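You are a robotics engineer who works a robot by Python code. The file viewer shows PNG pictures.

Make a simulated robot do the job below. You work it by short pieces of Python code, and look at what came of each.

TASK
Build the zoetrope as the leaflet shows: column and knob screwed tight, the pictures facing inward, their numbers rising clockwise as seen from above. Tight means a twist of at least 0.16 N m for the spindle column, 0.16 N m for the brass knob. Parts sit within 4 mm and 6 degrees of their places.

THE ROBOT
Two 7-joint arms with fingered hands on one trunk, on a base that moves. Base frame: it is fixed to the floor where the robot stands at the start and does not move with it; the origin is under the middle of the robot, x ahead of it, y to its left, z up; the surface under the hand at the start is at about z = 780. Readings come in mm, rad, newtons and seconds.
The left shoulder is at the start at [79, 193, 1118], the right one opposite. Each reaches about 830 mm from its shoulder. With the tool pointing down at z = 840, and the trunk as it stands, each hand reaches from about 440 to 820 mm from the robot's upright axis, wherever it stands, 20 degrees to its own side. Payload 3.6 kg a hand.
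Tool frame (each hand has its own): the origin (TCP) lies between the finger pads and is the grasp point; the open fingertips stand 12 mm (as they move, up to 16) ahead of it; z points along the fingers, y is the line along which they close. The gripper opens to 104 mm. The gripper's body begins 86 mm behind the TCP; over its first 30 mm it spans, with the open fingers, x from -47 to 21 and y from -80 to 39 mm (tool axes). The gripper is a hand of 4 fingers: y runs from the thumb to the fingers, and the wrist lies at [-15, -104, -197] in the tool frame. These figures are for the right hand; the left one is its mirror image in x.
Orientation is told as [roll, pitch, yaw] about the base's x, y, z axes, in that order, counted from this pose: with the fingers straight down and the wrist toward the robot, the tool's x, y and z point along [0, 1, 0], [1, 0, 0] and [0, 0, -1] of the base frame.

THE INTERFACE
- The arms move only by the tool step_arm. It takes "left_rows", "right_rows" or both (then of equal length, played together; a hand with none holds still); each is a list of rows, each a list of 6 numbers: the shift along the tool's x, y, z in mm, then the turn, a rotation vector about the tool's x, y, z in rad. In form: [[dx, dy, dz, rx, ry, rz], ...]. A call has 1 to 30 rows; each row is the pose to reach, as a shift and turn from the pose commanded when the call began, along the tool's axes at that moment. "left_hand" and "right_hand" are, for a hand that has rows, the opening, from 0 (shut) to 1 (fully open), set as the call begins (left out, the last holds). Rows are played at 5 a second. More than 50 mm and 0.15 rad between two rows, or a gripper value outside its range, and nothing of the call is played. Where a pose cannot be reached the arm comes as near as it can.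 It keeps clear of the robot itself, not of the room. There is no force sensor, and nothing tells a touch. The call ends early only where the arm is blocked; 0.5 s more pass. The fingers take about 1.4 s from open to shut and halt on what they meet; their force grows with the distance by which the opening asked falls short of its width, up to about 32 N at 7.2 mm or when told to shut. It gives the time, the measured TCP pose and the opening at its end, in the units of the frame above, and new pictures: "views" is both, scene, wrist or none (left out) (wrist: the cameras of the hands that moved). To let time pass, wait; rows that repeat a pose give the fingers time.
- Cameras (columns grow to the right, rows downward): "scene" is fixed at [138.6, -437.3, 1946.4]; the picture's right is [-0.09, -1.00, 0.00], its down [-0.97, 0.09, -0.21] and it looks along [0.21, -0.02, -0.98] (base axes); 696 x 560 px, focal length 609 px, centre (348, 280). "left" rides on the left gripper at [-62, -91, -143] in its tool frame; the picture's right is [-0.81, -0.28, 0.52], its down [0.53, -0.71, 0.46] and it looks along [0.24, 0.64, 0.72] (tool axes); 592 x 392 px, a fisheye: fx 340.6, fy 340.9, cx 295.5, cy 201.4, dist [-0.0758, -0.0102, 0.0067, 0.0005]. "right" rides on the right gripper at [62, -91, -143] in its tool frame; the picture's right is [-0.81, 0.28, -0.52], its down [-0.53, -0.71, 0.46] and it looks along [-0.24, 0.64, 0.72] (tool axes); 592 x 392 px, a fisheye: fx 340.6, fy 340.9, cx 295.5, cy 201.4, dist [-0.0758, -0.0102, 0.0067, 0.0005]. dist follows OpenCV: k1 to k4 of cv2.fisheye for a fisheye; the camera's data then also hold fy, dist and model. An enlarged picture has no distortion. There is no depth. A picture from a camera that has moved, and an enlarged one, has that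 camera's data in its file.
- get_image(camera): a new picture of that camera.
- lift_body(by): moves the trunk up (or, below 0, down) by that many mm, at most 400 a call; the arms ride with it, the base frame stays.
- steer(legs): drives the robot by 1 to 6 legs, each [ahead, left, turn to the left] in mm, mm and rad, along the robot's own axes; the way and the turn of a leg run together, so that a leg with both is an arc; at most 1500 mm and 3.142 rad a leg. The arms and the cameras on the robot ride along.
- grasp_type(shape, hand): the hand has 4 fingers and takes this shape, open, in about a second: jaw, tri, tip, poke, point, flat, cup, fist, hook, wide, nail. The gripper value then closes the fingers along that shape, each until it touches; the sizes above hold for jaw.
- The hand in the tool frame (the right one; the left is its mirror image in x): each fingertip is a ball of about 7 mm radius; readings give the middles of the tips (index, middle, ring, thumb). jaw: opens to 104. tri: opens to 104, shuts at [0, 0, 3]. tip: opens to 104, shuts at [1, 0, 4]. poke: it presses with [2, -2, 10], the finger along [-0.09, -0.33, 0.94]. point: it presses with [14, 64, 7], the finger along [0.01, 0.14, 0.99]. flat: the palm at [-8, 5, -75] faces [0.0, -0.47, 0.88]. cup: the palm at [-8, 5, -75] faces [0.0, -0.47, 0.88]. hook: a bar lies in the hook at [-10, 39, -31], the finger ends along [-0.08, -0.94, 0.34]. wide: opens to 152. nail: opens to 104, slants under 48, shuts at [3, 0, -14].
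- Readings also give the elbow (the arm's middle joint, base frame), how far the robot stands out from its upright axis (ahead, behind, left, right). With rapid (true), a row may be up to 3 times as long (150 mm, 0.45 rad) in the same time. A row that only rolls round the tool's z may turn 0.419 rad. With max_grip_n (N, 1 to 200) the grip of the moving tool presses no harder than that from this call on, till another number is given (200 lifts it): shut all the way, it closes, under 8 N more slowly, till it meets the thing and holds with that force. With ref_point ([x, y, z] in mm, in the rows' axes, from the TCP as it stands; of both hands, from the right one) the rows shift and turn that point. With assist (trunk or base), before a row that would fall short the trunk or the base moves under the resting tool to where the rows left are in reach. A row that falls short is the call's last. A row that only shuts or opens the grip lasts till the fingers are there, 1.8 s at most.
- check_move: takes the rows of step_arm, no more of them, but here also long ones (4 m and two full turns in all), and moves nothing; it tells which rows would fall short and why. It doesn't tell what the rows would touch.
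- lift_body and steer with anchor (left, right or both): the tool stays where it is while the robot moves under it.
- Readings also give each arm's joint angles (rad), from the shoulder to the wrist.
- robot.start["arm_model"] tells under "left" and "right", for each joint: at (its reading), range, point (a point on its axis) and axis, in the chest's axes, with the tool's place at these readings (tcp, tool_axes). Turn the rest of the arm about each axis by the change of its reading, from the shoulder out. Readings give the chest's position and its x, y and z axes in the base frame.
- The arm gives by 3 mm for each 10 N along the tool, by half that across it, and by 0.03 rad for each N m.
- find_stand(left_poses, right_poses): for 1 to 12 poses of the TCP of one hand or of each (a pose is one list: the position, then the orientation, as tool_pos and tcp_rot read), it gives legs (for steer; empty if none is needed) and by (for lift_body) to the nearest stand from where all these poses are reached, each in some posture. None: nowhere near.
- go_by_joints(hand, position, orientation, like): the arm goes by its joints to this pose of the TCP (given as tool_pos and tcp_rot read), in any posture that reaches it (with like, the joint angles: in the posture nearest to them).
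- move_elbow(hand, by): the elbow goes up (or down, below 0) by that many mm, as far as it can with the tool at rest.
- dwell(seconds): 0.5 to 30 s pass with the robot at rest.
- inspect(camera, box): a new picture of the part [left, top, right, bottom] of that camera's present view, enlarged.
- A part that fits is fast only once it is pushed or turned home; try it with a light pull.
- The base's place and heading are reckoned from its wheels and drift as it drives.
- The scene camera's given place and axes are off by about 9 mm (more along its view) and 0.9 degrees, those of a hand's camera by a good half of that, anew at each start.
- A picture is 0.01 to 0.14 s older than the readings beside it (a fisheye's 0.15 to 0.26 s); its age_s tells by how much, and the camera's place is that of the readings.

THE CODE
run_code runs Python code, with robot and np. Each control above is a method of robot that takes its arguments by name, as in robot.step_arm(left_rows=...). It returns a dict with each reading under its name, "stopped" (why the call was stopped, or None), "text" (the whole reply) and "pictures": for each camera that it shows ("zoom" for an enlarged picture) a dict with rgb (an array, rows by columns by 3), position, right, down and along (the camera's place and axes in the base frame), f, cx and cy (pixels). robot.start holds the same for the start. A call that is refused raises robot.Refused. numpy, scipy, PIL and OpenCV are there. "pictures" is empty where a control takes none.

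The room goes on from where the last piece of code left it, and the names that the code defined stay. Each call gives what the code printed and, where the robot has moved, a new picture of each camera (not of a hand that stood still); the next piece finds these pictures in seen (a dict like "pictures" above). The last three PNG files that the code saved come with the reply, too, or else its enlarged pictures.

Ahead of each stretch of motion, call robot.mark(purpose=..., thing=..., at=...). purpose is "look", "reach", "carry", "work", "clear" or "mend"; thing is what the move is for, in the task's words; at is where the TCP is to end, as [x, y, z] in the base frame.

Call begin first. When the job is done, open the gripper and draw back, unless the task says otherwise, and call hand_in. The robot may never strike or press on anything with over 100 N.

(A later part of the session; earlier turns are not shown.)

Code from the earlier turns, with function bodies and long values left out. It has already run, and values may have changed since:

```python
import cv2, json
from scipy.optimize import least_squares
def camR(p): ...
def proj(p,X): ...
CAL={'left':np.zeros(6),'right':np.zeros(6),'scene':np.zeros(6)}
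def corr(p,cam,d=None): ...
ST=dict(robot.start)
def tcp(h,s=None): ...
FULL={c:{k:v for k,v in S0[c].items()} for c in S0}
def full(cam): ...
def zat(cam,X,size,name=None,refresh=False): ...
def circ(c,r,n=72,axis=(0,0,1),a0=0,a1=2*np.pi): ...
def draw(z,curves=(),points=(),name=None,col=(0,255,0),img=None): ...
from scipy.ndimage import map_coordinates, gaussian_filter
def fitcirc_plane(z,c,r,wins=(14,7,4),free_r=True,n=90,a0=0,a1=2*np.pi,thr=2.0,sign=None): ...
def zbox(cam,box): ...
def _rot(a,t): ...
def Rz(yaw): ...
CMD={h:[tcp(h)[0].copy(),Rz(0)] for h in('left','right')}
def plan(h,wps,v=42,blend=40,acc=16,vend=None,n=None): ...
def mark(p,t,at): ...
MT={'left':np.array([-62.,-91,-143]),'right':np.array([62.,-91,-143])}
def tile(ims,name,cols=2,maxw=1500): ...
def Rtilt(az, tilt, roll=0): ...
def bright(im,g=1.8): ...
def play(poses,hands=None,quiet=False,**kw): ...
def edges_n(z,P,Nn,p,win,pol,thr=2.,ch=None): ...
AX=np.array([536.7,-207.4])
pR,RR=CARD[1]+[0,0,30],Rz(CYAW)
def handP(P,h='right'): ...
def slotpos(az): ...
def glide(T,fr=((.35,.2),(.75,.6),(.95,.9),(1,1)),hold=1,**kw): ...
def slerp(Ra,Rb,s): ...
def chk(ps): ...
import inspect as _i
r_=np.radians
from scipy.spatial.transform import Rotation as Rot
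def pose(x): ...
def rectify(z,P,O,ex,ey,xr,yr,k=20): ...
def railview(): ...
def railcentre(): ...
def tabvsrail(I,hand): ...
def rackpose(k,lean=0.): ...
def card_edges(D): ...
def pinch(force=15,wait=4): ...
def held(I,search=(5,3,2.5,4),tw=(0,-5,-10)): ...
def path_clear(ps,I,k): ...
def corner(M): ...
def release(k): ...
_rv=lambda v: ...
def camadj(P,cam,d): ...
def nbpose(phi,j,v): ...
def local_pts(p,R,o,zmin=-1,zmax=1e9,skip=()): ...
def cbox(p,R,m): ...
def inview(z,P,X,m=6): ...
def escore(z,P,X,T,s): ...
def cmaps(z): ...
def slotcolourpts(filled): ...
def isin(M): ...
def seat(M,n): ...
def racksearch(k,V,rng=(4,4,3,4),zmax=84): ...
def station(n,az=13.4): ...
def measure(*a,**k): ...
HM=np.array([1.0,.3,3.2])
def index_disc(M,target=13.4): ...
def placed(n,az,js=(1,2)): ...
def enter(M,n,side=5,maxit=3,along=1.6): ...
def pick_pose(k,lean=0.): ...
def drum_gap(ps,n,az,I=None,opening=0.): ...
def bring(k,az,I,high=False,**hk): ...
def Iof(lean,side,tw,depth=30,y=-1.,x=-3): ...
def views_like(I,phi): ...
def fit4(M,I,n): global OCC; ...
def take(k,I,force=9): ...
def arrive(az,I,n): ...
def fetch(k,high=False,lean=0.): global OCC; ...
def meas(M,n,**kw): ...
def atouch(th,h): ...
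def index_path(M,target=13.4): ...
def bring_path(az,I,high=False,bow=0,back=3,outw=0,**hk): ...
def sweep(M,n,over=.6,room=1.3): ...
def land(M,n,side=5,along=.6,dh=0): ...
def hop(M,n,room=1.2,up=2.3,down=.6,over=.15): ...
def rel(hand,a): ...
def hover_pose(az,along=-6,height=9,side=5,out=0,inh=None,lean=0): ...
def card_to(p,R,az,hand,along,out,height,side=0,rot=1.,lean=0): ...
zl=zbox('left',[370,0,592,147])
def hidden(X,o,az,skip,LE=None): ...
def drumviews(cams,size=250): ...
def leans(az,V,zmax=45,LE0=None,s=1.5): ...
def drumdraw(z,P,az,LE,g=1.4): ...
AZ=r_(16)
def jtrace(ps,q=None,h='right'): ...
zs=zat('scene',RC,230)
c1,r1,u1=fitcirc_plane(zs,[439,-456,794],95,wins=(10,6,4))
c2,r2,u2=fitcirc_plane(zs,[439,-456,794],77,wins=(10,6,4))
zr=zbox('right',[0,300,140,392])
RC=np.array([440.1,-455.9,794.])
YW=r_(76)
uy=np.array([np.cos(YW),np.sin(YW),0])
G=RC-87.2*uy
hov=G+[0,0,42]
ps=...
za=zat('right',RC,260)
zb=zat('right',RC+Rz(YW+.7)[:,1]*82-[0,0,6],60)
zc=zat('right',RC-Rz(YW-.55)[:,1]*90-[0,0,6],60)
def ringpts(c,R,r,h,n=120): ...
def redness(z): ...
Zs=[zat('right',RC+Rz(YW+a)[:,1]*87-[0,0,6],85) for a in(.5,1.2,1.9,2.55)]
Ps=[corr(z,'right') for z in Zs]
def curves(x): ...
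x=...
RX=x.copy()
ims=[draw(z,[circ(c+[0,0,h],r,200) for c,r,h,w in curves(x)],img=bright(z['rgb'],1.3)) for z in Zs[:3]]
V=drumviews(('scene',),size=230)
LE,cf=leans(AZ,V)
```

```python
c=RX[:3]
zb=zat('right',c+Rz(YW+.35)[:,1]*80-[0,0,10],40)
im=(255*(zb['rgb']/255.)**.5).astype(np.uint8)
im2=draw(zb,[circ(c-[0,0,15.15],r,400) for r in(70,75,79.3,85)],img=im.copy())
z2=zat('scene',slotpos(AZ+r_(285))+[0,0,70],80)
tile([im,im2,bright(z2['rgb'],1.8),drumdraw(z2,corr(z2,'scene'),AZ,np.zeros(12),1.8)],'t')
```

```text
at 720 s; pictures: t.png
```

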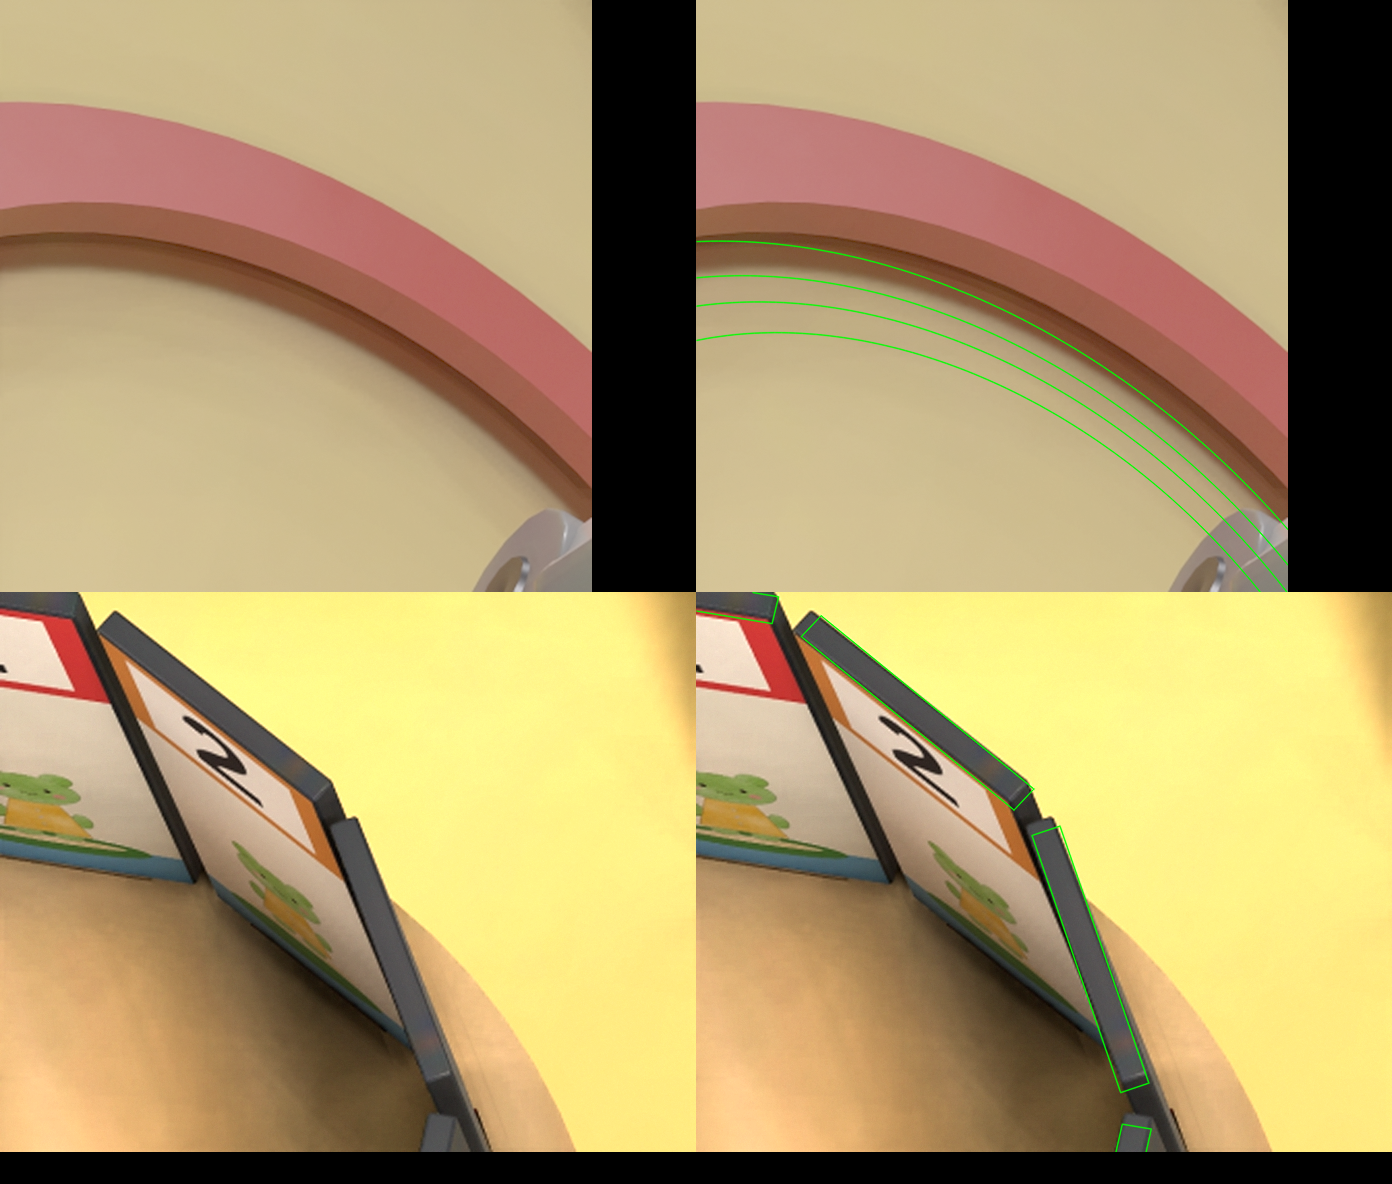

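```python
hand=handP(corr(FULL['right'],'right'));off=hand[0]-CMD['right'][0];print('hand-cmd',off)
Rg=Rtilt(YW,r_(5));print(Rg.round(3))
fing=np.r_[RX[:2]-71.7*uy[:2],RX[2]-3.0]
Gc=fing-Rg@[0,14.8,3.8];print('TCP',Gc,'thumb z over table',(Gc+Rg@[0,-15.6,3.4])[2]-(RX[2]-15.15))
G=Gc-off
ps=plan('right',[(G,Rg)],v=18,acc=8,vend=2.5);print(len(ps),chk(ps))
mark('reach','ring',G);play({'right':ps},quiet=True)
def ringfit(V,c,R,wins=(10,6,3.5),adj=None,extra=None):
    """pose of the ring (centre of its top, axes with z up) from the views V"""
    C=[(95.4,0,'all'),(79.3,0,'all'),(95.4,-15.15,'near'),(79.3,-6.08,'far')];x=np.zeros(5)
    pose=lambda x:(c+x[:3],_rv(np.r_[x[3:5],0])@R)
    for win in wins:
        obs=[];cc,RR=pose(x)
        for z,P in V:
            red=redness(z)
            for r,h,w in C:
                X,N,T=ringpts(cc,RR,r,h,240);v=P['position']-X;v/=np.linalg.norm(v,axis=1)[:,None];f=np.sum(v*N,1);el=v@RR[:,2]
                m=el>.05 if w=='all' else f>.15 if w=='near' else f<-.2
                if m.sum()<2: continue
                uv,n,ok,g=edges_n(z,X[m],(N[m]*(1 if r>90 else -1)+RR[:,2]*(1 if h==0 else -1),T[m]),P,win,0,thr=2)
                q=uv-n*2.5;H,W=red.shape;ok&=map_coordinates(red,[q[:,1].clip(0,H-1),q[:,0].clip(0,W-1)],order=1)>.18
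                obs.append((P,r,h,np.where(m)[0][ok],uv[ok],n[ok]))
        def res(x):
            cc,RR=pose(x);return np.concatenate([np.sum((np.atleast_2d(proj(P,ringpts(cc,RR,r,h,240)[0][i]))-uv)*n,1) for P,r,h,i,uv,n in obs if len(i)])
        s=least_squares(res,x,loss='cauchy',f_scale=.8,x_scale=[1,1,1,.01,.01]);x=s.x
    ringfit.q=(int((abs(s.fun)<1).sum()),len(s.fun));return pose(x)
def ringdraw(z,P,c,R,g=1.3,img=None):
    im=np.ascontiguousarray(bright(z['rgb'],g) if img is None else img)
    for r,h in((95.4,0),(79.3,0),(95.4,-15.15)):
        X=ringpts(c,R,r,h,120)[0];k=((X-P['position'])@camR(P))[:,2]>10
        for u in np.atleast_2d(proj(P,X[k])):
            if abs(u).max()<3000: cv2.circle(im,tuple(np.int32(np.round(u*16))),14,(0,255,0),-1,cv2.LINE_AA,4)
    return im
def inhand(c,R,wins=(14,8,4,3),size=200):
    full('right');hand=handP(corr(FULL['right'],'right'));z=zat('right',c+hand[1]@[40,-25,0],size);P=corr(z,'right');c,R=ringfit([(z,P)],c,R,wins)
    ch=hand[1].T@(c-hand[0]);n=hand[1].T@R[:,2];nb=Rz(YW).T@R[:,2]
    print('ring',c.round(1),'far side up %.1f, +x side up %.1f deg'%(-np.degrees(nb[1]),-np.degrees(nb[0])),'in hand',ch.round(1),np.degrees(n[:2]).round(1),ringfit.q)
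    inhand.im=ringdraw(z,P,c,R);inhand.I=(ch,hand[1].T@R);inhand.hand=hand;return c,R
c,R=inhand(RX[:3].copy(),np.eye(3));hand=inhand.hand
print([(np.round(np.linalg.norm((hand[0]+hand[1]@t-c)[:2]),1),np.round((hand[0]+hand[1]@t-c)[2],1)) for t in np.array(ST['right_fingertips'])])
tile([inhand.im],'t')
```

```text
hand-cmd [-1.44  0.44  3.38]
[[-0.97  0.24  0.02]
 [ 0.24  0.97  0.09]
 [ 0.    0.09 -1.  ]]
TCP [ 417.72 -538.97  792.99] thumb z over table 9.898943299707867
5 every row is in reach
ring [ 439.9 -453.   795. ] far side up -0.0, +x side up 0.1 deg in hand [ 0.2 87.7  9.4] [-0.5  4.2] (401, 408)
[(np.float64(62.1), np.float64(0.9)), (np.float64(62.4), np.float64(1.4)), (np.float64(101.5), np.float64(58.1)), (np.float64(114.8), np.float64(-1.6))]
at 721 s; pictures: scene, right, t.png
```

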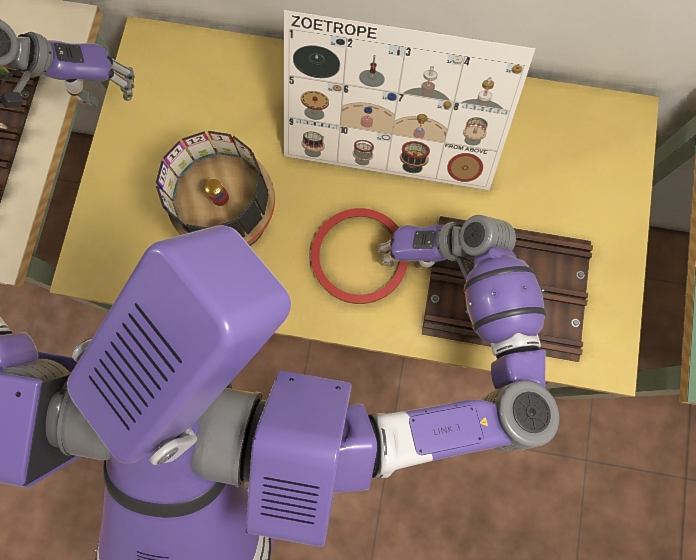

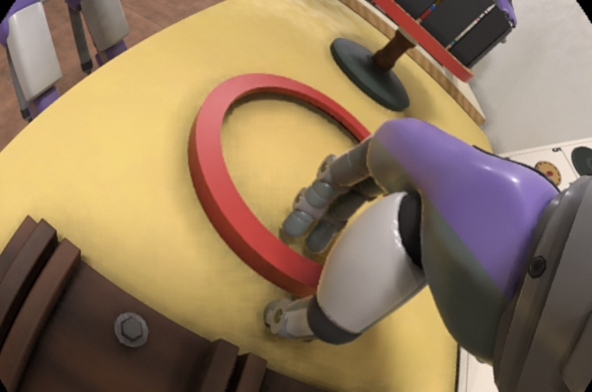

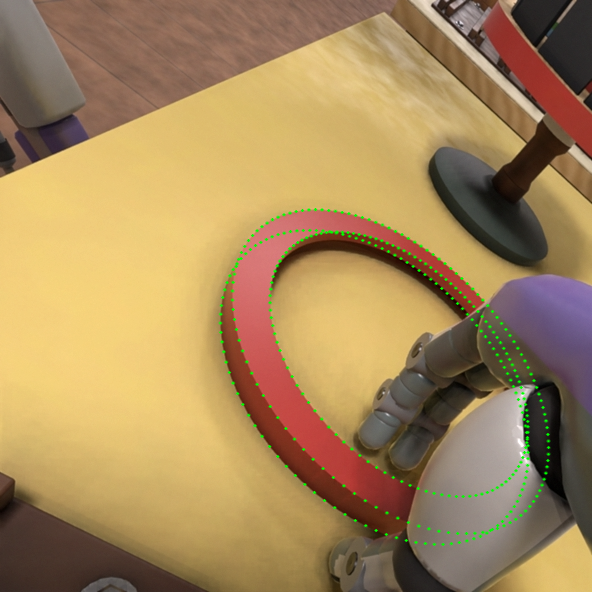

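```python
print(CMD['right'][0],tcp('right')[0],hand[0],np.degrees(Rot.from_matrix(CMD['right'][1].T@hand[1]).as_rotvec()),np.degrees(Rot.from_matrix(CMD['right'][1].T@tcp('right')[1]).as_rotvec()))
for i in range(2):
    c,R=inhand(c,R,wins=(6,4,3));hand=inhand.hand;print(hand[0],FULL['right'].get('age_s'),tcp('right')[0])
print(CAL['right'],MT['right'])
tips=[hand[0]+hand[1]@t for t in np.array(ST['right_fingertips'])]
z=zat('right',hand[0]+hand[1]@[0,0,5],95);P=corr(z,'right');im=ringdraw(z,P,c,R,1.5)
for t in tips:
    u=proj(P,t);rr=7*P['f']/np.linalg.norm(t-P['position']);cv2.circle(im,(int(u[0]),int(u[1])),int(rr),(255,0,255),1,cv2.LINE_AA)
tile([im],'t')
```

```text
[ 419.15 -539.41  789.61] [ 420.6 -540.3  793.8] [ 419.46 -538.82  797.93] [ 0.8  -0.32 -0.52] [ 0.42 -0.01  0.08]
ring [ 439.9 -453.1  795. ] far side up -0.1, +x side up 0.1 deg in hand [ 0.2 87.7  9.4] [-0.5  4.3] (401, 408)
[ 419.46 -538.82  797.93] 0.198 [ 420.6 -540.3  793.8]
ring [ 439.9 -453.1  795. ] far side up -0.1, +x side up 0.1 deg in hand [ 0.2 87.7  9.4] [-0.5  4.3] (401, 408)
[ 419.46 -538.82  797.93] 0.198 [ 420.6 -540.3  793.8]
[ 1.21 -2.11 -0.41  0.   -0.   -0.01] [  62.  -91. -143.]
at 721 s; pictures: t.png
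```

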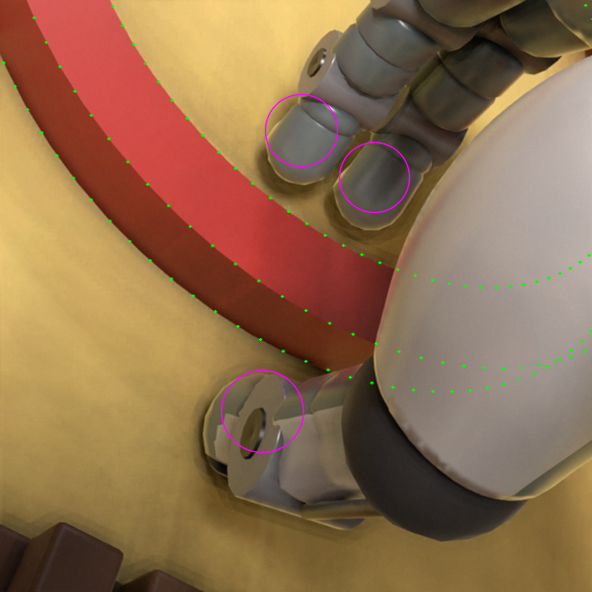

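```python
pc,Rc_=CMD['right'];p1=pc+[0,0,3.3]
play({'right':[(p1,Rc_)]},quiet=True);print(tcp('right')[0])
pinch(20,2);print(tcp('right')[0],ST['right_width'])
c,R=inhand(c,R)
mark('carry','ring',p1+[0,0,14]);play({'right':[(p1+[0,0,d],Rc_) for d in(2,7,14)]},quiet=True);print(ST['right_fingertips'],tcp('right')[0])
h=inhand.hand;c,R=inhand(c+[0,0,11],R,wins=(22,12,6,3));tile([inhand.im],'t')
```

```text
[ 419.6 -539.9  793.9]
closed  [[8.1, 9.5, 3.8], [-9.0, 9.1, 3.8], [-24.8, -6.7, -56.9], [0.7, -15.0, 3.0]]
settled [[9.0, 8.9, 4.0], [-7.6, 8.8, 4.0], [-24.9, -7.3, -63.6], [0.7, -15.0, 3.0]]
[ 421.1 -539.1  793.2] 5.5
ring [ 437.  -454.3  795.3] far side up 0.2, +x side up 0.1 deg in hand [ 1.2 84.2  9.2] [-0.3  4.5] (384, 390)
[[9.0, 8.9, 4.0], [-6.6, 8.9, 4.4], [-25.1, -3.7, -65.4], [0.7, -15.0, 3.0]] [ 419.8 -537.6  805.7]
ring [ 435.4 -454.5  808.5] far side up 1.6, +x side up 0.5 deg in hand [ 3.1 84.1  7.4] [-0.6  3.1] (336, 372)
at 725 s; pictures: scene, right, t.png
```

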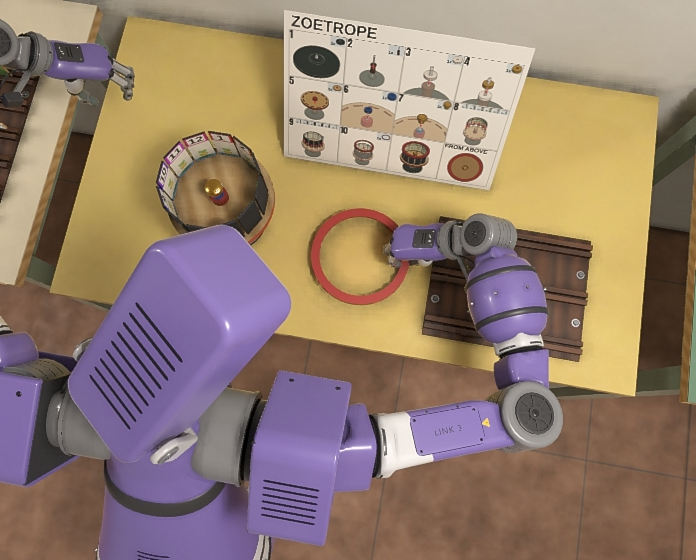

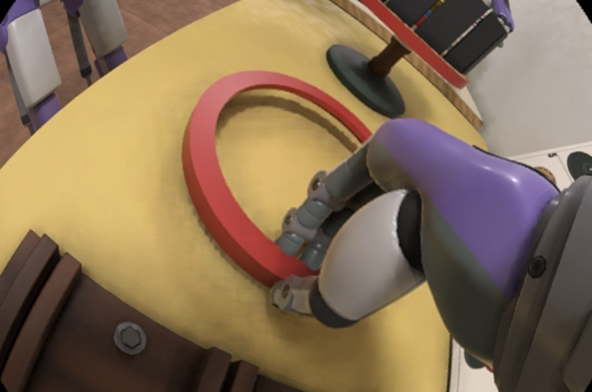

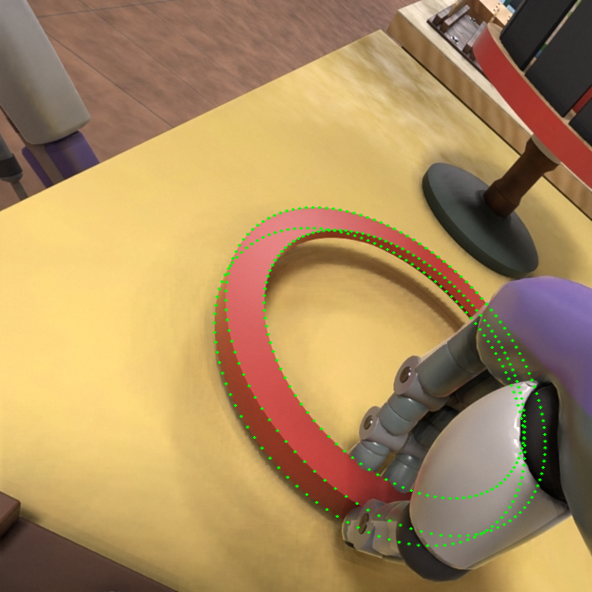

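```python
def ring_to(c,R,hand,cn_,Rn_=np.eye(3)):
    """command that takes the ring (top centre c, axes R) to centre cn_ with its axis along Rn_'s z"""
    ax=np.cross(R[:,2],Rn_[:,2]);dR=_rv(ax);pc_,Rc_=CMD['right']
    return pc_+(cn_+dR@(hand[0]-c)-hand[0]),dR@Rc_
T=ring_to(c,R,inhand.hand,np.r_[536.2,-206.8,988+9+15.15])
p_,R_=CMD['right'];d=T[0]-p_
ps=plan('right',[(np.r_[(p_+d*.1)[:2],T[0][2]+26],slerp(R_,T[1],.5)),(T[0]+[0,0,22],T[1]),T],v=36,acc=10,blend=[62,18],vend=3)
I_c=inhand.I[0];gaps=[]
for p,Rr in ps:
    cc=p+HM+Rr@I_c;gaps.append((round(np.linalg.norm(cc[:2]-AX)-95.4-98),round(cc[2]-15-988)))
print(len(ps),chk(ps),gaps)
assert all(a>12 or b>6 for a,b in gaps)
mark('carry','ring',T[0]);play({'right':ps},quiet=True);print(ST['right_fingertips'],tcp('right')[0]-CMD['right'][0])
c,R=inhand(np.r_[536.2,-206.8,1012],np.eye(3),wins=(25,14,7,3))
V=drumviews(('left','scene'),size=280)
tile([inhand.im]+[ringdraw(z,P,c,R) for z,P in V],'t')
```

```text
18 every row is in reach [(74, -186), (72, -169), (69, -143), (65, -110), (61, -76), (57, -42), (52, -9), (40, 16), (20, 31), (-9, 37), (-43, 36), (-78, 35), (-112, 34), (-146, 34), (-178, 33), (-191, 26), (-191, 14), (-191, 11)]
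[[10.7, 10.8, 3.4], [-9.2, 7.7, 3.9], [-25.1, -3.7, -65.4], [1.3, -14.6, 3.0]] [-2.08 -0.15  0.04]
ring [ 539.4 -210.3 1018.5] far side up 2.9, +x side up 0.9 deg in hand [-2.8 83.4  3. ] [-1.5  0.2] (352, 365)
at 729 s; pictures: scene, right, t.png
```

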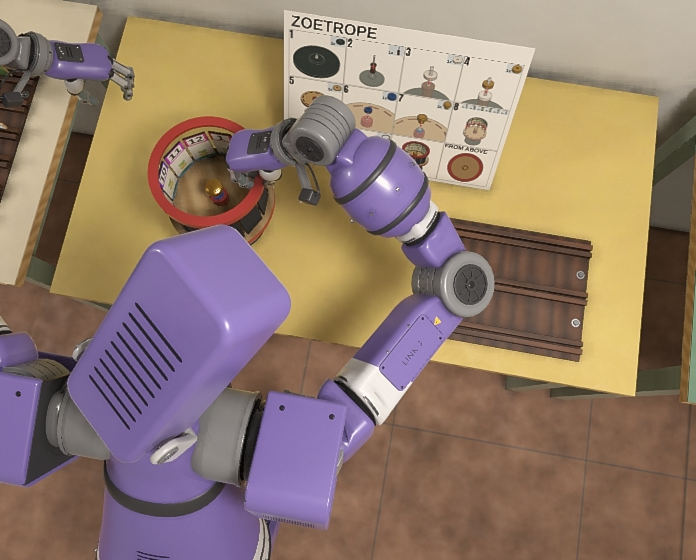

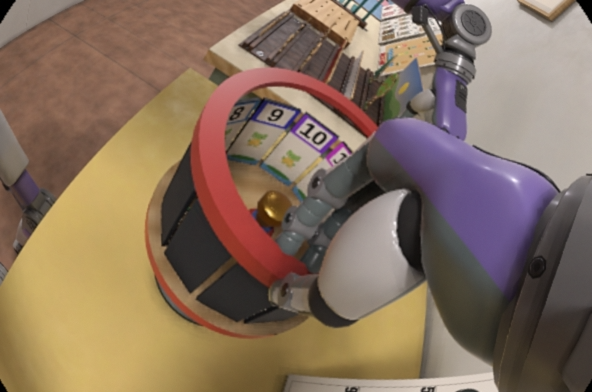

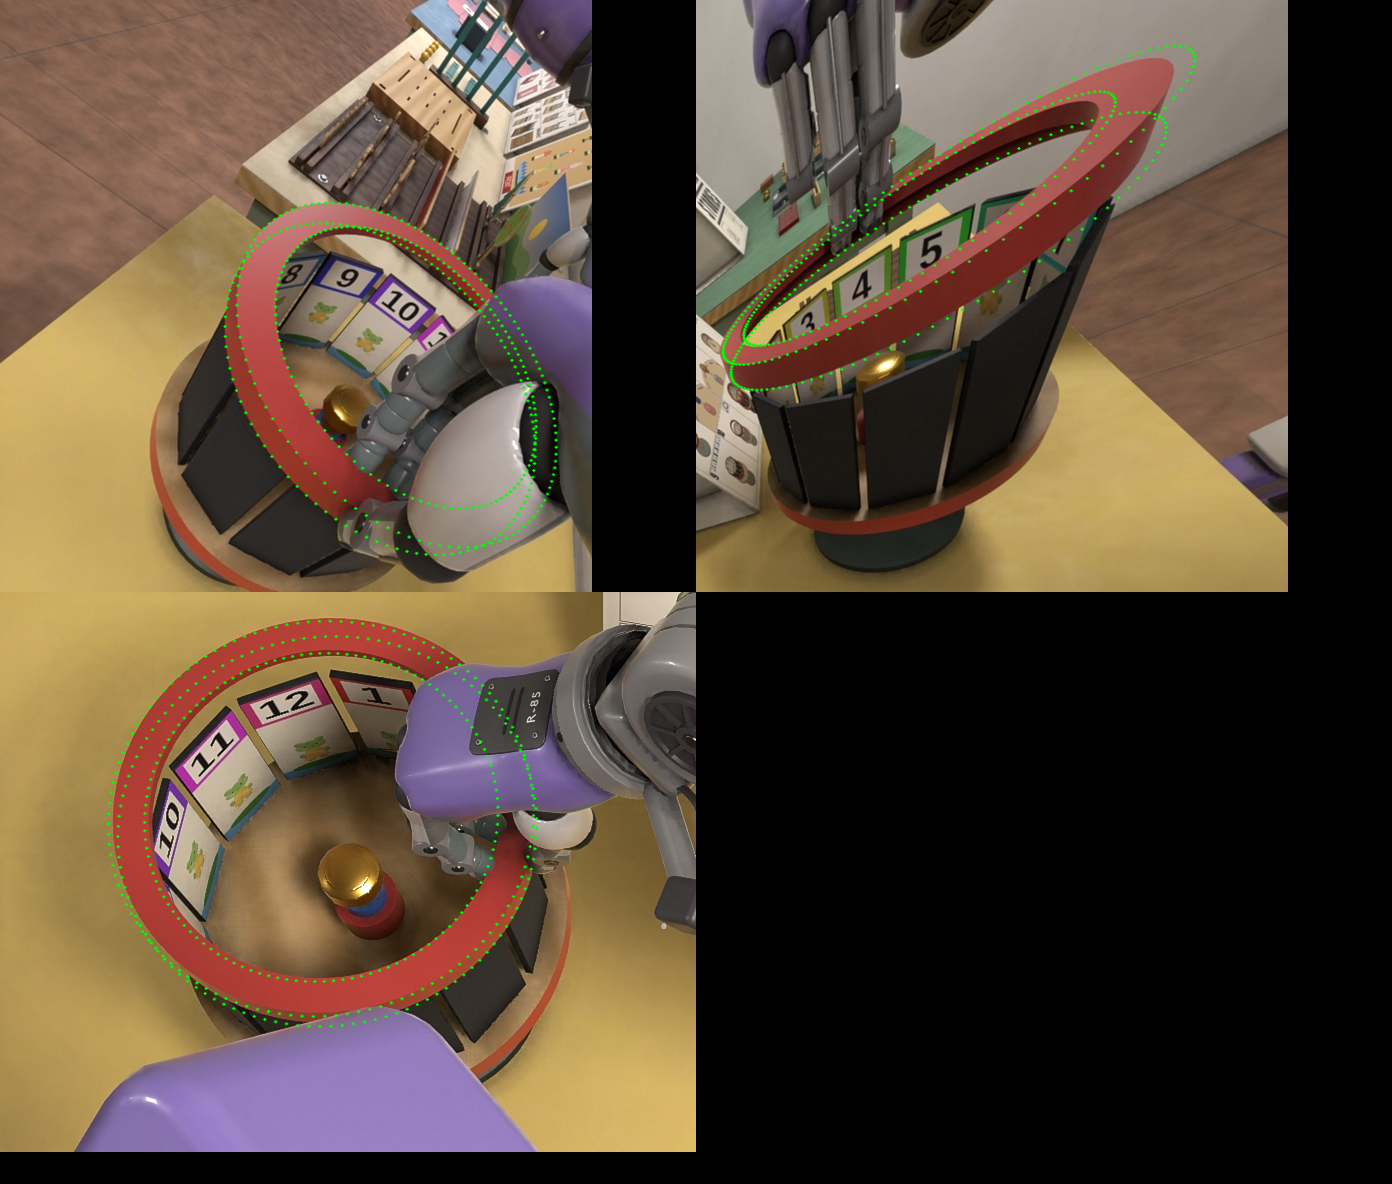

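```python
def drumreg(z,P,az,occ=None,wins=(8,5,3),sig=3.):
    """small shift (and turn about the axis) of the drum that fits the card edges and the disc's rim in one view; returns the camera moved the other way"""
    x=np.zeros(4);o=P['position'];Xs=[];Ns=[];Ts=[]
    for j in range(12):
        p0,Rj=nbpose(az,j,np.zeros(6));X,N,T=local_pts(p0,Rj,o,zmax=89.5,skip=('tabside',))
        if not len(X): continue
        X,N,T=p0+X@Rj.T,N@Rj.T,T@Rj.T;k=~hidden(X,o,az,j);Xs.append(X[k]);Ns.append(N[k]);Ts.append(T[k])
    X,N,T=ringpts(np.r_[AX,898],np.eye(3),98,0,160);k=~hidden(X,o,az,-1);Xs.append(X[k]);Ns.append(N[k]+[0,0,1]);Ts.append(T[k])
    X,N,T=map(np.concatenate,(Xs,Ns,Ts))
    if occ is not None: k=~occ(X,o);X,N,T=X[k],N[k],T[k]
    C0=np.r_[AX,898];mv=lambda X,x:C0+(X-C0)@_rot((0,0,1),x[3]).T+x[:3]
    for win in wins:
        uv,n,ok,g=edges_n(z,mv(X,x),(N,T),P,win,0,thr=2)
        f=lambda x:np.r_[np.sum((proj(P,mv(X[ok],x))-uv[ok])*n[ok],1),x[:3]/sig]
        s=least_squares(f,x,loss='cauchy',f_scale=.6,x_scale=[1,1,1,.01]);x=s.x
    drumreg.q=(int((abs(s.fun)<.8).sum()),len(s.fun));q=dict(P);q['position']=P['position']-x[:3];return q,x
def ringocc(c,R,m=1.5):
    def occ(X,o):
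        a=R.T@(o-c);B=(X-c)@R;h=np.zeros(len(X),bool)
        for zz,r0 in((m,79.3),(-3,79.3),(-6-m,79.3),(-9,89),(-12,89),(-15-m,89)):
            t=(zz-a[2])/(B[:,2]-a[2]+1e-12);Q=a+t[:,None]*(B-a);r=np.hypot(Q[:,0],Q[:,1]);h|=(t>0)&(t<1)&(r>r0-m)&(r<95.4+m)
        return h
    return occ
def ringrel(c,R):
    nb=Rz(YW).T@R[:,2];b=c-15.15*R[:,2];d=Rz(YW).T@(b-np.r_[AX,988]);return 'skirt centre: side %.1f far %.1f height %.1f; far side up %.1f, +x side up %.1f deg'%(d[0],d[1],-d[2],-np.degrees(nb[1]),-np.degrees(nb[0]))
def ringmeas(c,R,wins=(20,10,5,3),own=True):
    V=[];full('right');hand=handP(corr(FULL['right'],'right'));full('left');full('scene');offs={}
    for cam,ctr,size in(('right',np.r_[AX,965]+Rz(YW)@[25,-25,0],230),('left',np.r_[AX,965],240),('scene',np.r_[AX,970],235)):
        z=zat(cam,ctr,size);P=corr(z,cam)
        if cam=='left': P=camadj(P,cam,np.zeros(6))
        P,x=drumreg(z,P,AZ,ringocc(c,R,3));V.append((z,P));offs[cam]=x
        msg=''
        if own: c1,R1=ringfit([(z,P)],c,R,wins);msg=ringrel(c1,R1)+str(ringfit.q)
        print(cam,'drum',x[:3].round(1),round(np.degrees(x[3]),1),drumreg.q,msg)
    c,R=ringfit(V,c,R,wins);print('ALL',ringrel(c,R),ringfit.q)
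    ringmeas.V=V;hand=(hand[0]-offs['right'][:3],hand[1]);print('in hand',(hand[1].T@(c-hand[0])).round(1),np.degrees((hand[1].T@R[:,2])[:2]).round(1),'tcp-cmd',tcp('right')[0]-CMD['right'][0],ST['right_fingertips'])
    tile([ringdraw(z,P,c,R,img=drumdraw(z,P,AZ+offs[z['cam']][3],np.zeros(12))) for z,P in V],'t');return c,R,hand
c,R,hand=ringmeas(c-[0,0,3],R)
```

```text
right drum [-1.5  1.4  0.5] 0.8 (730, 994) skirt centre: side -4.9 far -2.4 height 14.9; far side up 2.9, +x side up 0.9 deg(354, 364)
left drum [ 1.6 -0.6  0.2] 0.8 (739, 984) skirt centre: side -4.3 far -4.1 height 14.9; far side up 2.9, +x side up 0.7 deg(581, 605)
scene drum [ 0.  -0.2  0.6] 0.8 (596, 777) skirt centre: side -5.7 far -1.9 height 12.6; far side up 2.9, +x side up 0.7 deg(478, 499)
ALL skirt centre: side -4.9 far -2.8 height 15.2; far side up 2.9, +x side up 0.8 deg (1318, 1476)
in hand [-2.7 83.1  2.7] [-1.4  0.3] tcp-cmd [-2.08 -0.15  0.04] [[10.7, 10.8, 3.4], [-9.2, 7.7, 3.9], [-25.1, -3.7, -65.4], [1.3, -14.6, 3.0]]
at 729 s; pictures: t.png
```

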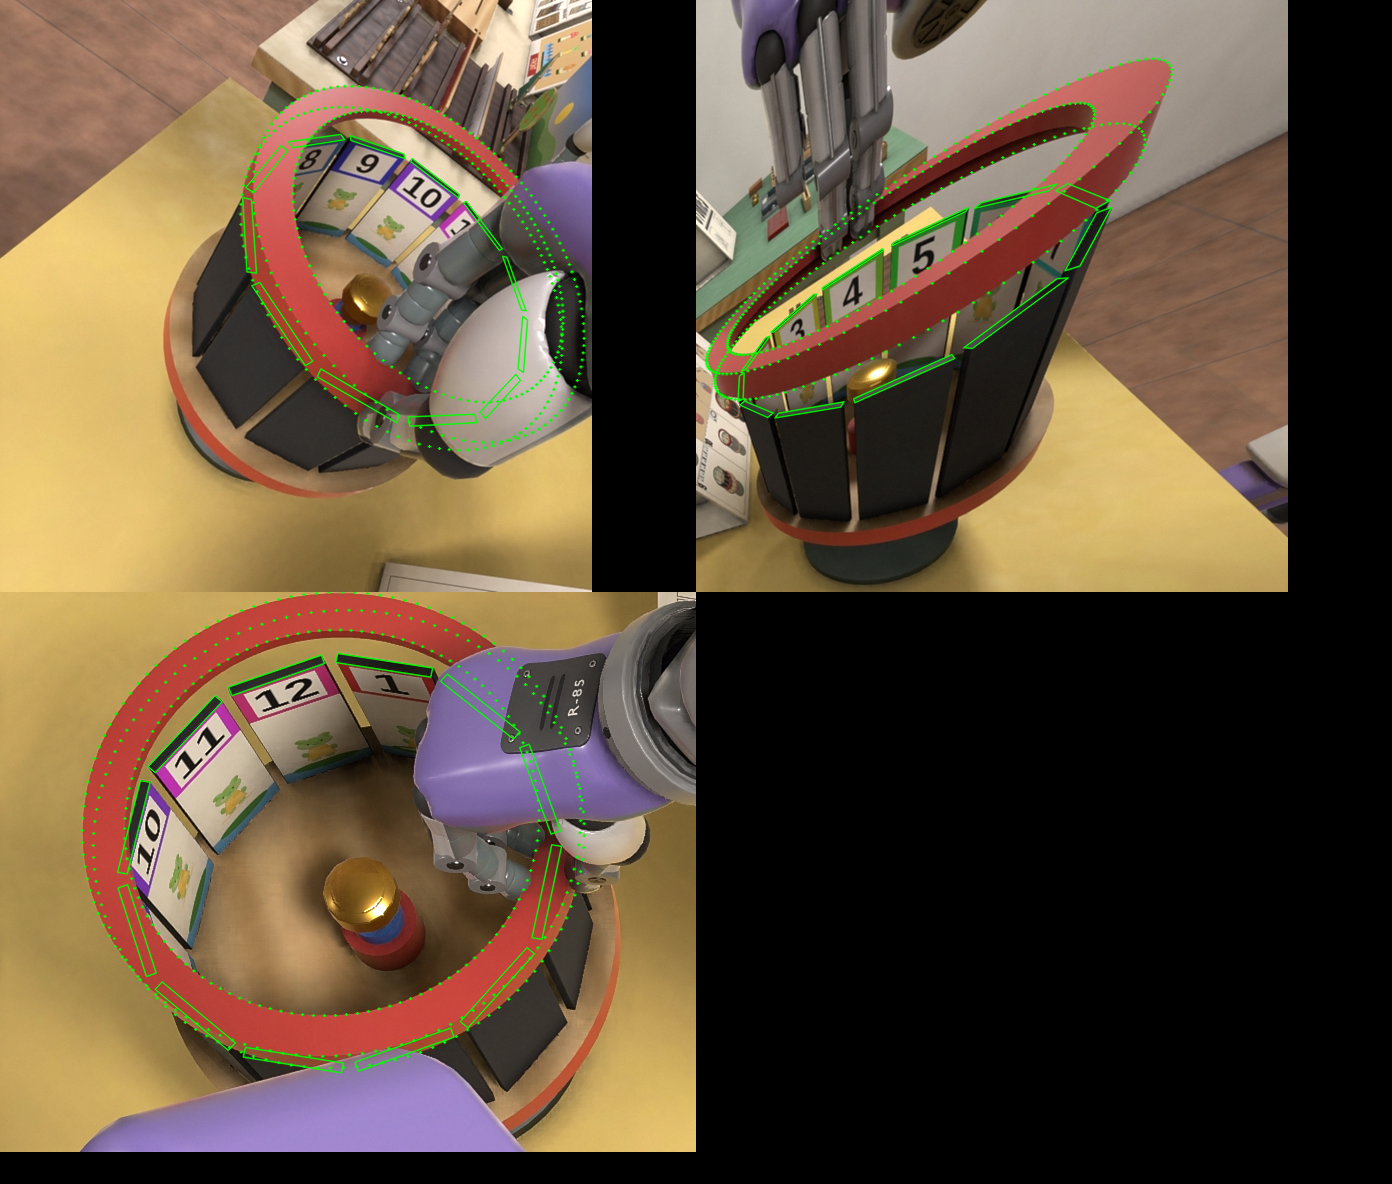

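```python
AZ=r_(16.8)
zl=zat('left',c+Rz(r_(-125))[:,1]*85-[0,0,9],75);Pl=ringmeas.V[1][1];P=dict(corr(zl,'left'));P=camadj(P,'left',np.zeros(6));P['position']=Pl['position']
VV=ringmeas.V+[(zl,P)]
def curves2(x): return [(x[5],0,'all'),(x[6],0,'all'),(x[5],-x[7],'near'),(x[6],-x[8],'far'),(x[9],-x[7],'far2')]
x=np.r_[np.zeros(5),95.2,79.2,15,6,91];pose=lambda x:(c+x[:3],_rv(np.r_[x[3:5],0])@R)
for win in(10,6,4,3):
    obs=[];cc,RR=pose(x)
    for z,P in VV:
        red=redness(z)
        for k,(r,h,w) in enumerate(curves2(x)):
            X,N,T=ringpts(cc,RR,r,h,240);v=P['position']-X;v/=np.linalg.norm(v,axis=1)[:,None];f=np.sum(v*N,1);el=v@RR[:,2]
            m=el>.05 if w=='all' else f>.15 if w=='near' else f<-.2 if w=='far' else (f<-.7)&(z['cam']=='left')
            if m.sum()<2: continue
            uv,n,ok,g=edges_n(z,X[m],(N[m]*(1 if k in(0,2) else -1)+RR[:,2]*(1 if h==0 else -1),T[m]),P,win,0,thr=2)
            q=uv-n*2.5;H,W=red.shape;ok&=map_coordinates(red,[q[:,1].clip(0,H-1),q[:,0].clip(0,W-1)],order=1)>.15
            obs.append((P,k,np.where(m)[0][ok],uv[ok],n[ok]))
    def res(x):
        cc,RR=pose(x);C=curves2(x);return np.concatenate([np.sum((np.atleast_2d(proj(P,ringpts(cc,RR,C[k][0],C[k][1],240)[0][i]))-uv)*n,1) for P,k,i,uv,n in obs if len(i)])
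    s=least_squares(res,x,loss='cauchy',f_scale=.7,x_scale=[1,1,1,.01,.01,1,1,1,1,1]);x=s.x;print(x[5:].round(2),ringrel(*pose(x)),(abs(s.fun)<1).sum(),len(s.fun),[len(o[2]) for o in obs if o[1]==4])
cc,RR=pose(x);im=np.ascontiguousarray((255*(zl['rgb']/255.)**.55).astype(np.uint8));im2=im.copy()
for r,h,w in curves2(x):
    for u in proj(VV[3][1],ringpts(cc,RR,r,h,120)[0]):
        if abs(u).max()<3000: cv2.circle(im2,tuple(np.int32(np.round(u*16))),18,(0,255,0) if w!='far2' else (0,255,255),-1,cv2.LINE_AA,4)
tile([im,im2],'t')
```

```text
Traceback (most recent call last):
  File "code385", line 2, in <module>
    zl=zat('left',c+Rz(r_(-125))[:,1]*85-[0,0,9],75);Pl=ringmeas.V[1][1];P=dict(corr(zl,'left'));P=camadj(P,'left',np.zeros(6));P['position']=Pl['position']
  File "code7", line 28, in zat
    z=robot.inspect(camera=cam,box=box)['pictures']['zoom'];z['cam']=cam
      ~~~~~~~~~~~~~^^^^^^^^^^^^^^^^^^^^
Refused: -47 is not a number from 0 to 392
at 729 s; pictures: none, as the robot has not moved
```

```python
zl=zbox('left',[440,0,540,66]);Pl=ringmeas.V[1][1];P=camadj(corr(zl,'left'),'left',np.zeros(6));P['position']=Pl['position']
VV=ringmeas.V+[(zl,P)]
def curves2(x): return [(x[5],0,'all'),(x[6],0,'all'),(x[5],-x[7],'near'),(x[6],-x[8],'far'),(x[9],-x[7],'far2')]
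x=np.r_[np.zeros(5),95.2,79.2,15,6,91];pose=lambda x:(c+x[:3],_rv(np.r_[x[3:5],0])@R)
for win in(10,6,4,3):
    obs=[];cc,RR=pose(x)
    for z,P in VV:
        red=redness(z)
        for k,(r,h,w) in enumerate(curves2(x)):
            X,N,T=ringpts(cc,RR,r,h,240);v=P['position']-X;v/=np.linalg.norm(v,axis=1)[:,None];f=np.sum(v*N,1);el=v@RR[:,2]
            m=el>.05 if w=='all' else f>.15 if w=='near' else f<-.2 if w=='far' else (f<-.7)&(z['cam']=='left')
            if m.sum()<2: continue
            uv,n,ok,g=edges_n(z,X[m],(N[m]*(1 if k in(0,2) else -1)+RR[:,2]*(1 if h==0 else -1),T[m]),P,win,0,thr=2)
            q=uv-n*2.5;H,W=red.shape;ok&=map_coordinates(red,[q[:,1].clip(0,H-1),q[:,0].clip(0,W-1)],order=1)>.15
            obs.append((P,k,np.where(m)[0][ok],uv[ok],n[ok]))
    def res(x):
        cc,RR=pose(x);C=curves2(x);return np.concatenate([np.sum((np.atleast_2d(proj(P,ringpts(cc,RR,C[k][0],C[k][1],240)[0][i]))-uv)*n,1) for P,k,i,uv,n in obs if len(i)])
    s=least_squares(res,x,loss='cauchy',f_scale=.7,x_scale=[1,1,1,.01,.01,1,1,1,1,1]);x=s.x;print(x[5:].round(2),ringrel(*pose(x)),(abs(s.fun)<1).sum(),len(s.fun),[len(o[2]) for o in obs if o[1]==4])
cc,RR=pose(x);z,P=VV[1];im=np.ascontiguousarray((255*(z['rgb']/255.)**.55).astype(np.uint8));S=3
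im=cv2.resize(im[60:260,200:460],None,fx=S,fy=S,interpolation=cv2.INTER_CUBIC);im2=im.copy()
for r,h,w in curves2(x):
    for u in proj(P,ringpts(cc,RR,r,h,120)[0]):
        u=(u-[200,60]+.5)*S-.5
        if abs(u).max()<3000: cv2.circle(im2,tuple(np.int32(np.round(u*16))),22,(0,255,0) if w!='far2' else (0,255,255),-1,cv2.LINE_AA,4)
tile([im,im2],'t')
```

```text
[95.15 79.04 15.    5.88 92.75] skirt centre: side -4.7 far -2.7 height 15.2; far side up 2.9, +x side up 0.7 deg 1071 1440 [38, 0]
[95.14 79.06 15.    5.9  92.82] skirt centre: side -4.7 far -2.7 height 15.2; far side up 2.9, +x side up 0.7 deg 1354 1529 [57, 0]
[95.14 79.07 15.    5.92 92.83] skirt centre: side -4.7 far -2.7 height 15.2; far side up 2.9, +x side up 0.7 deg 1473 1568 [63, 0]
[95.14 79.07 15.    5.92 92.8 ] skirt centre: side -4.7 far -2.7 height 15.2; far side up 2.9, +x side up 0.7 deg 1525 1590 [62, 0]
tile scale 0.9615
at 729 s; pictures: t.png
```

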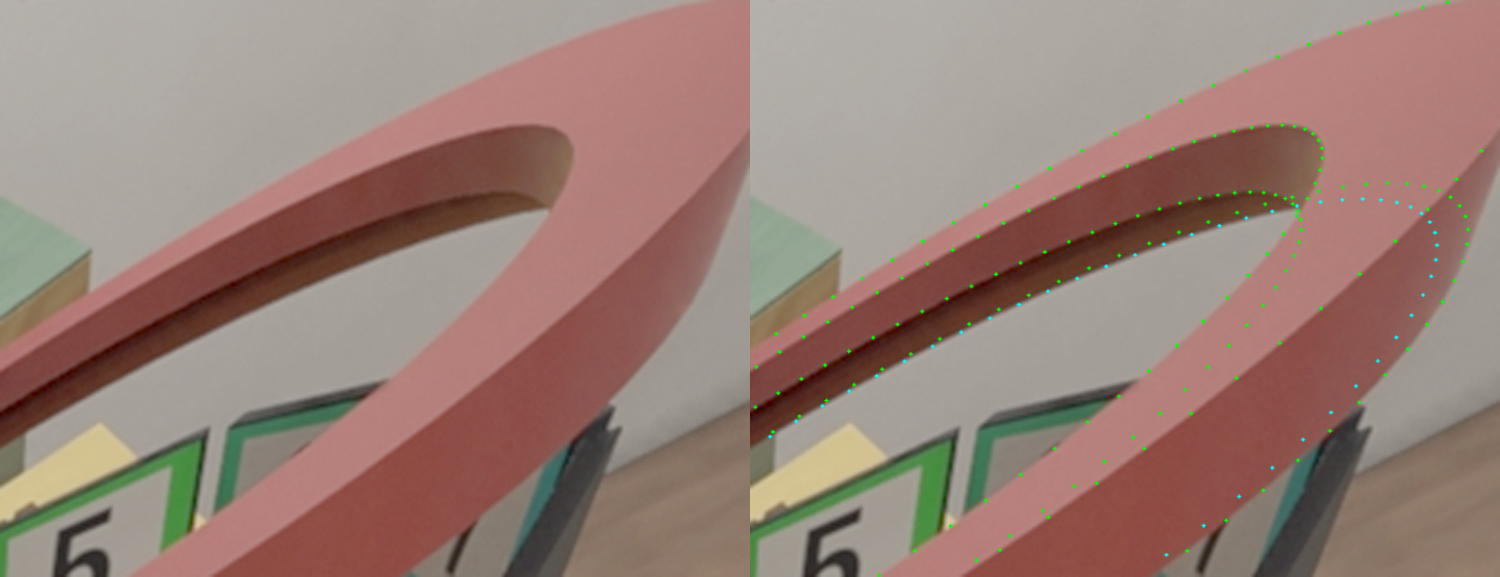

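```python
for f in(ringfit,ringdraw,ringocc,ringrel):
    exec(_i.getsource(f).replace('95.4','95.12').replace('79.3','79.06').replace('15.15','15.0').replace('6.08','5.95'),globals())
c,R=pose(x)
T=ring_to(c,R,hand,np.r_[AX,988+3.5+15])
mark('carry','ring',T[0]-[0,0,12])
glide(T,fr=((.25,.1),(.65,.4),(.95,.75),(1,.95),(1,1)),hold=0,quiet=True)
c,R,hand=ringmeas(np.r_[AX,988+3.5+15],np.eye(3))
```

```text
right drum [-0.5  1.  -1. ] 0.2 (673, 926) skirt centre: side -0.3 far 1.2 height 4.8; far side up -0.1, +x side up -0.1 deg(332, 363)
left drum [ 1.8 -0.7  0.1] -0.1 (807, 1032) skirt centre: side -0.0 far 0.7 height 4.1; far side up 0.4, +x side up -0.3 deg(583, 605)
scene drum [ 0.  -0.1  0.5] -0.0 (432, 568) skirt centre: side -0.3 far 0.7 height 2.9; far side up -0.1, +x side up -0.1 deg(459, 477)
ALL skirt centre: side 0.1 far 0.3 height 3.9; far side up 0.3, +x side up -0.2 deg (1059, 1334)
in hand [-2.  81.9  3.4] [-1.5 -0.2] tcp-cmd [-0.79 -0.53 -0.11] [[10.7, 10.8, 3.4], [-9.2, 7.7, 3.9], [-25.1, -3.7, -65.4], [0.9, -14.7, 3.0]]
at 731 s; pictures: scene, right, t.png
```

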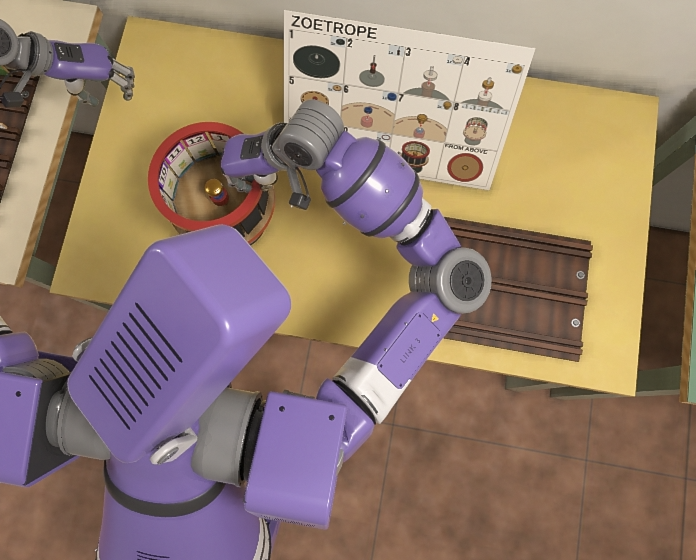

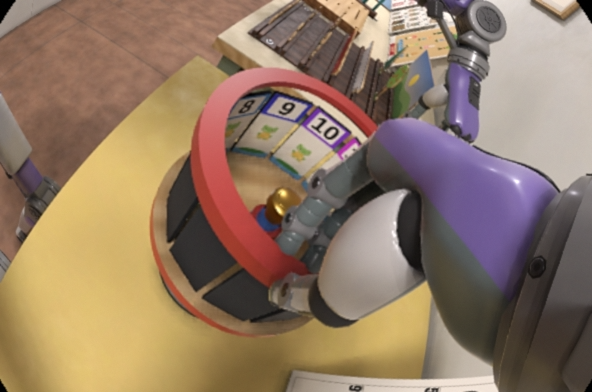

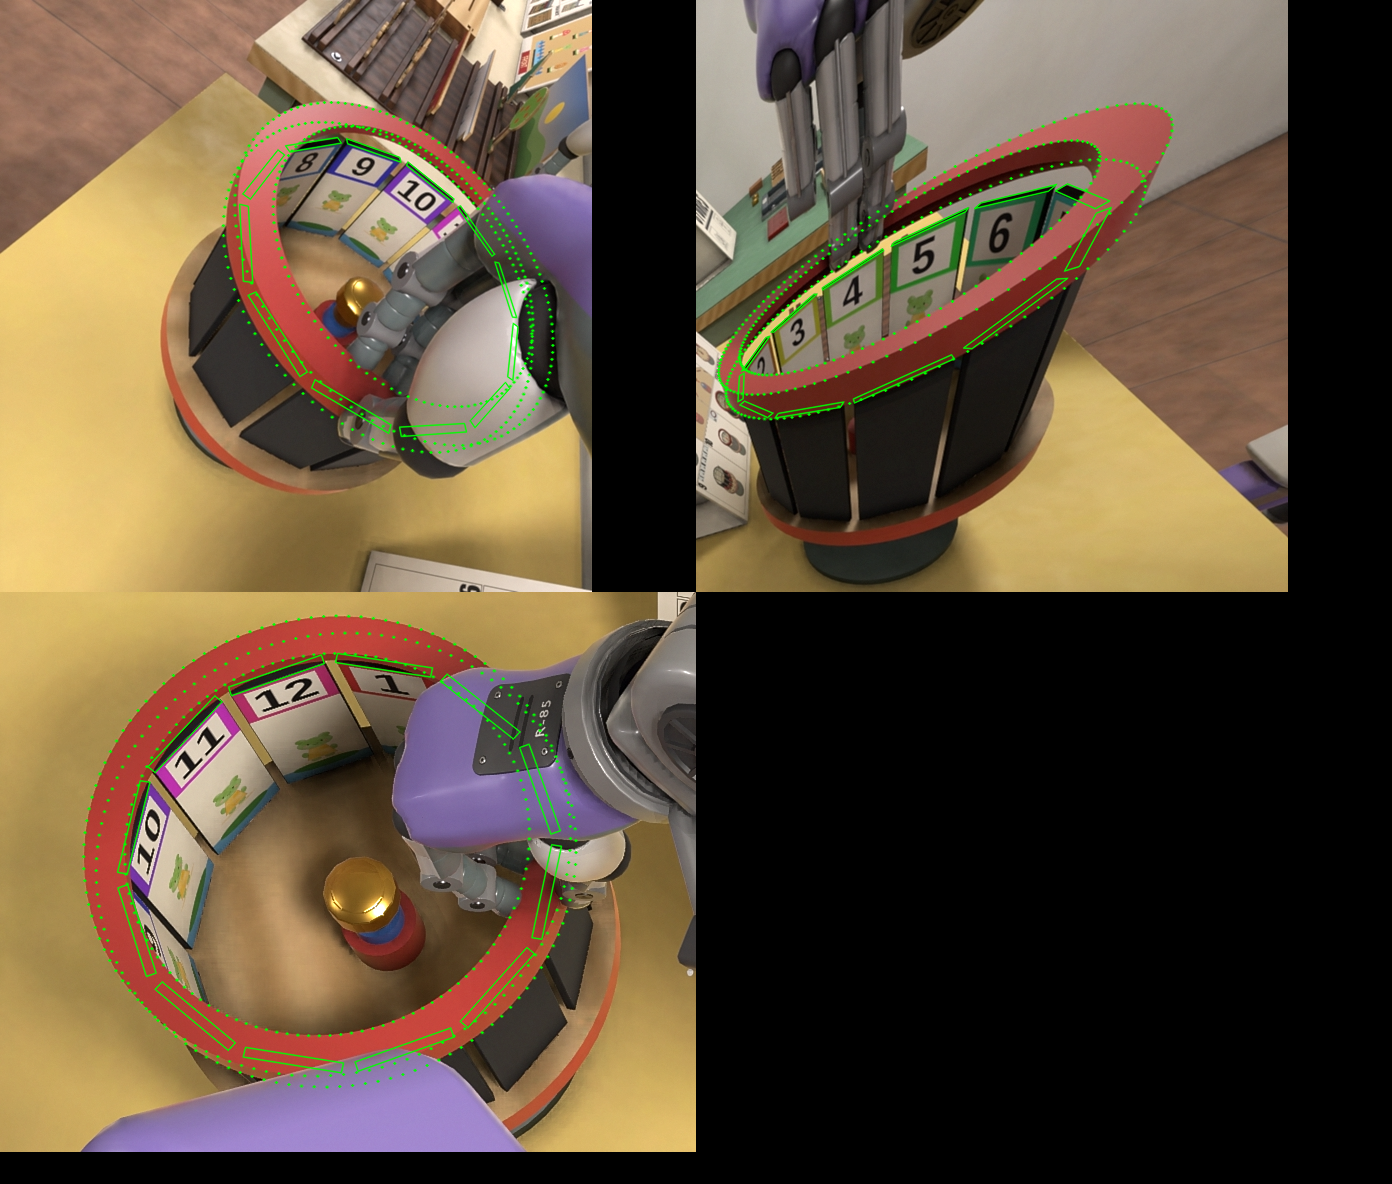

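```python
T=ring_to(c,R,hand,np.r_[AX,988-9.2+15]-uy*.4)
mark('work','ring',T[0])
glide(T,fr=((.5,.15),(1,.4),(1,.65),(1,.85),(1,1)),hold=0,quiet=True)
c,R,hand=ringmeas(np.r_[AX,988-9+15],np.eye(3))
```

```text
right drum [-0.1  1.3  0.1] 0.1 (569, 781) skirt centre: side -0.6 far -0.3 height -7.2; far side up -0.2, +x side up -0.2 deg(315, 346)
left drum [ 1.6 -0.8 -0.1] -0.0 (720, 917) skirt centre: side -0.0 far 0.3 height -8.0; far side up 0.0, +x side up -0.2 deg(551, 595)
scene drum [-0.4 -0.4  1.6] -0.1 (297, 485) skirt centre: side -0.6 far 0.6 height -9.6; far side up 0.3, +x side up 0.0 deg(440, 470)
ALL skirt centre: side -0.1 far 0.2 height -8.0; far side up -0.0, +x side up -0.1 deg (1223, 1426)
in hand [-2.1 82.9  3. ] [-1.6  0.2] tcp-cmd [-0.48  0.41  1.24] [[10.7, 10.8, 3.4], [-9.2, 7.7, 3.9], [-25.1, -3.7, -65.4], [0.9, -14.7, 3.0]]
at 732 s; pictures: scene, right, t.png
```

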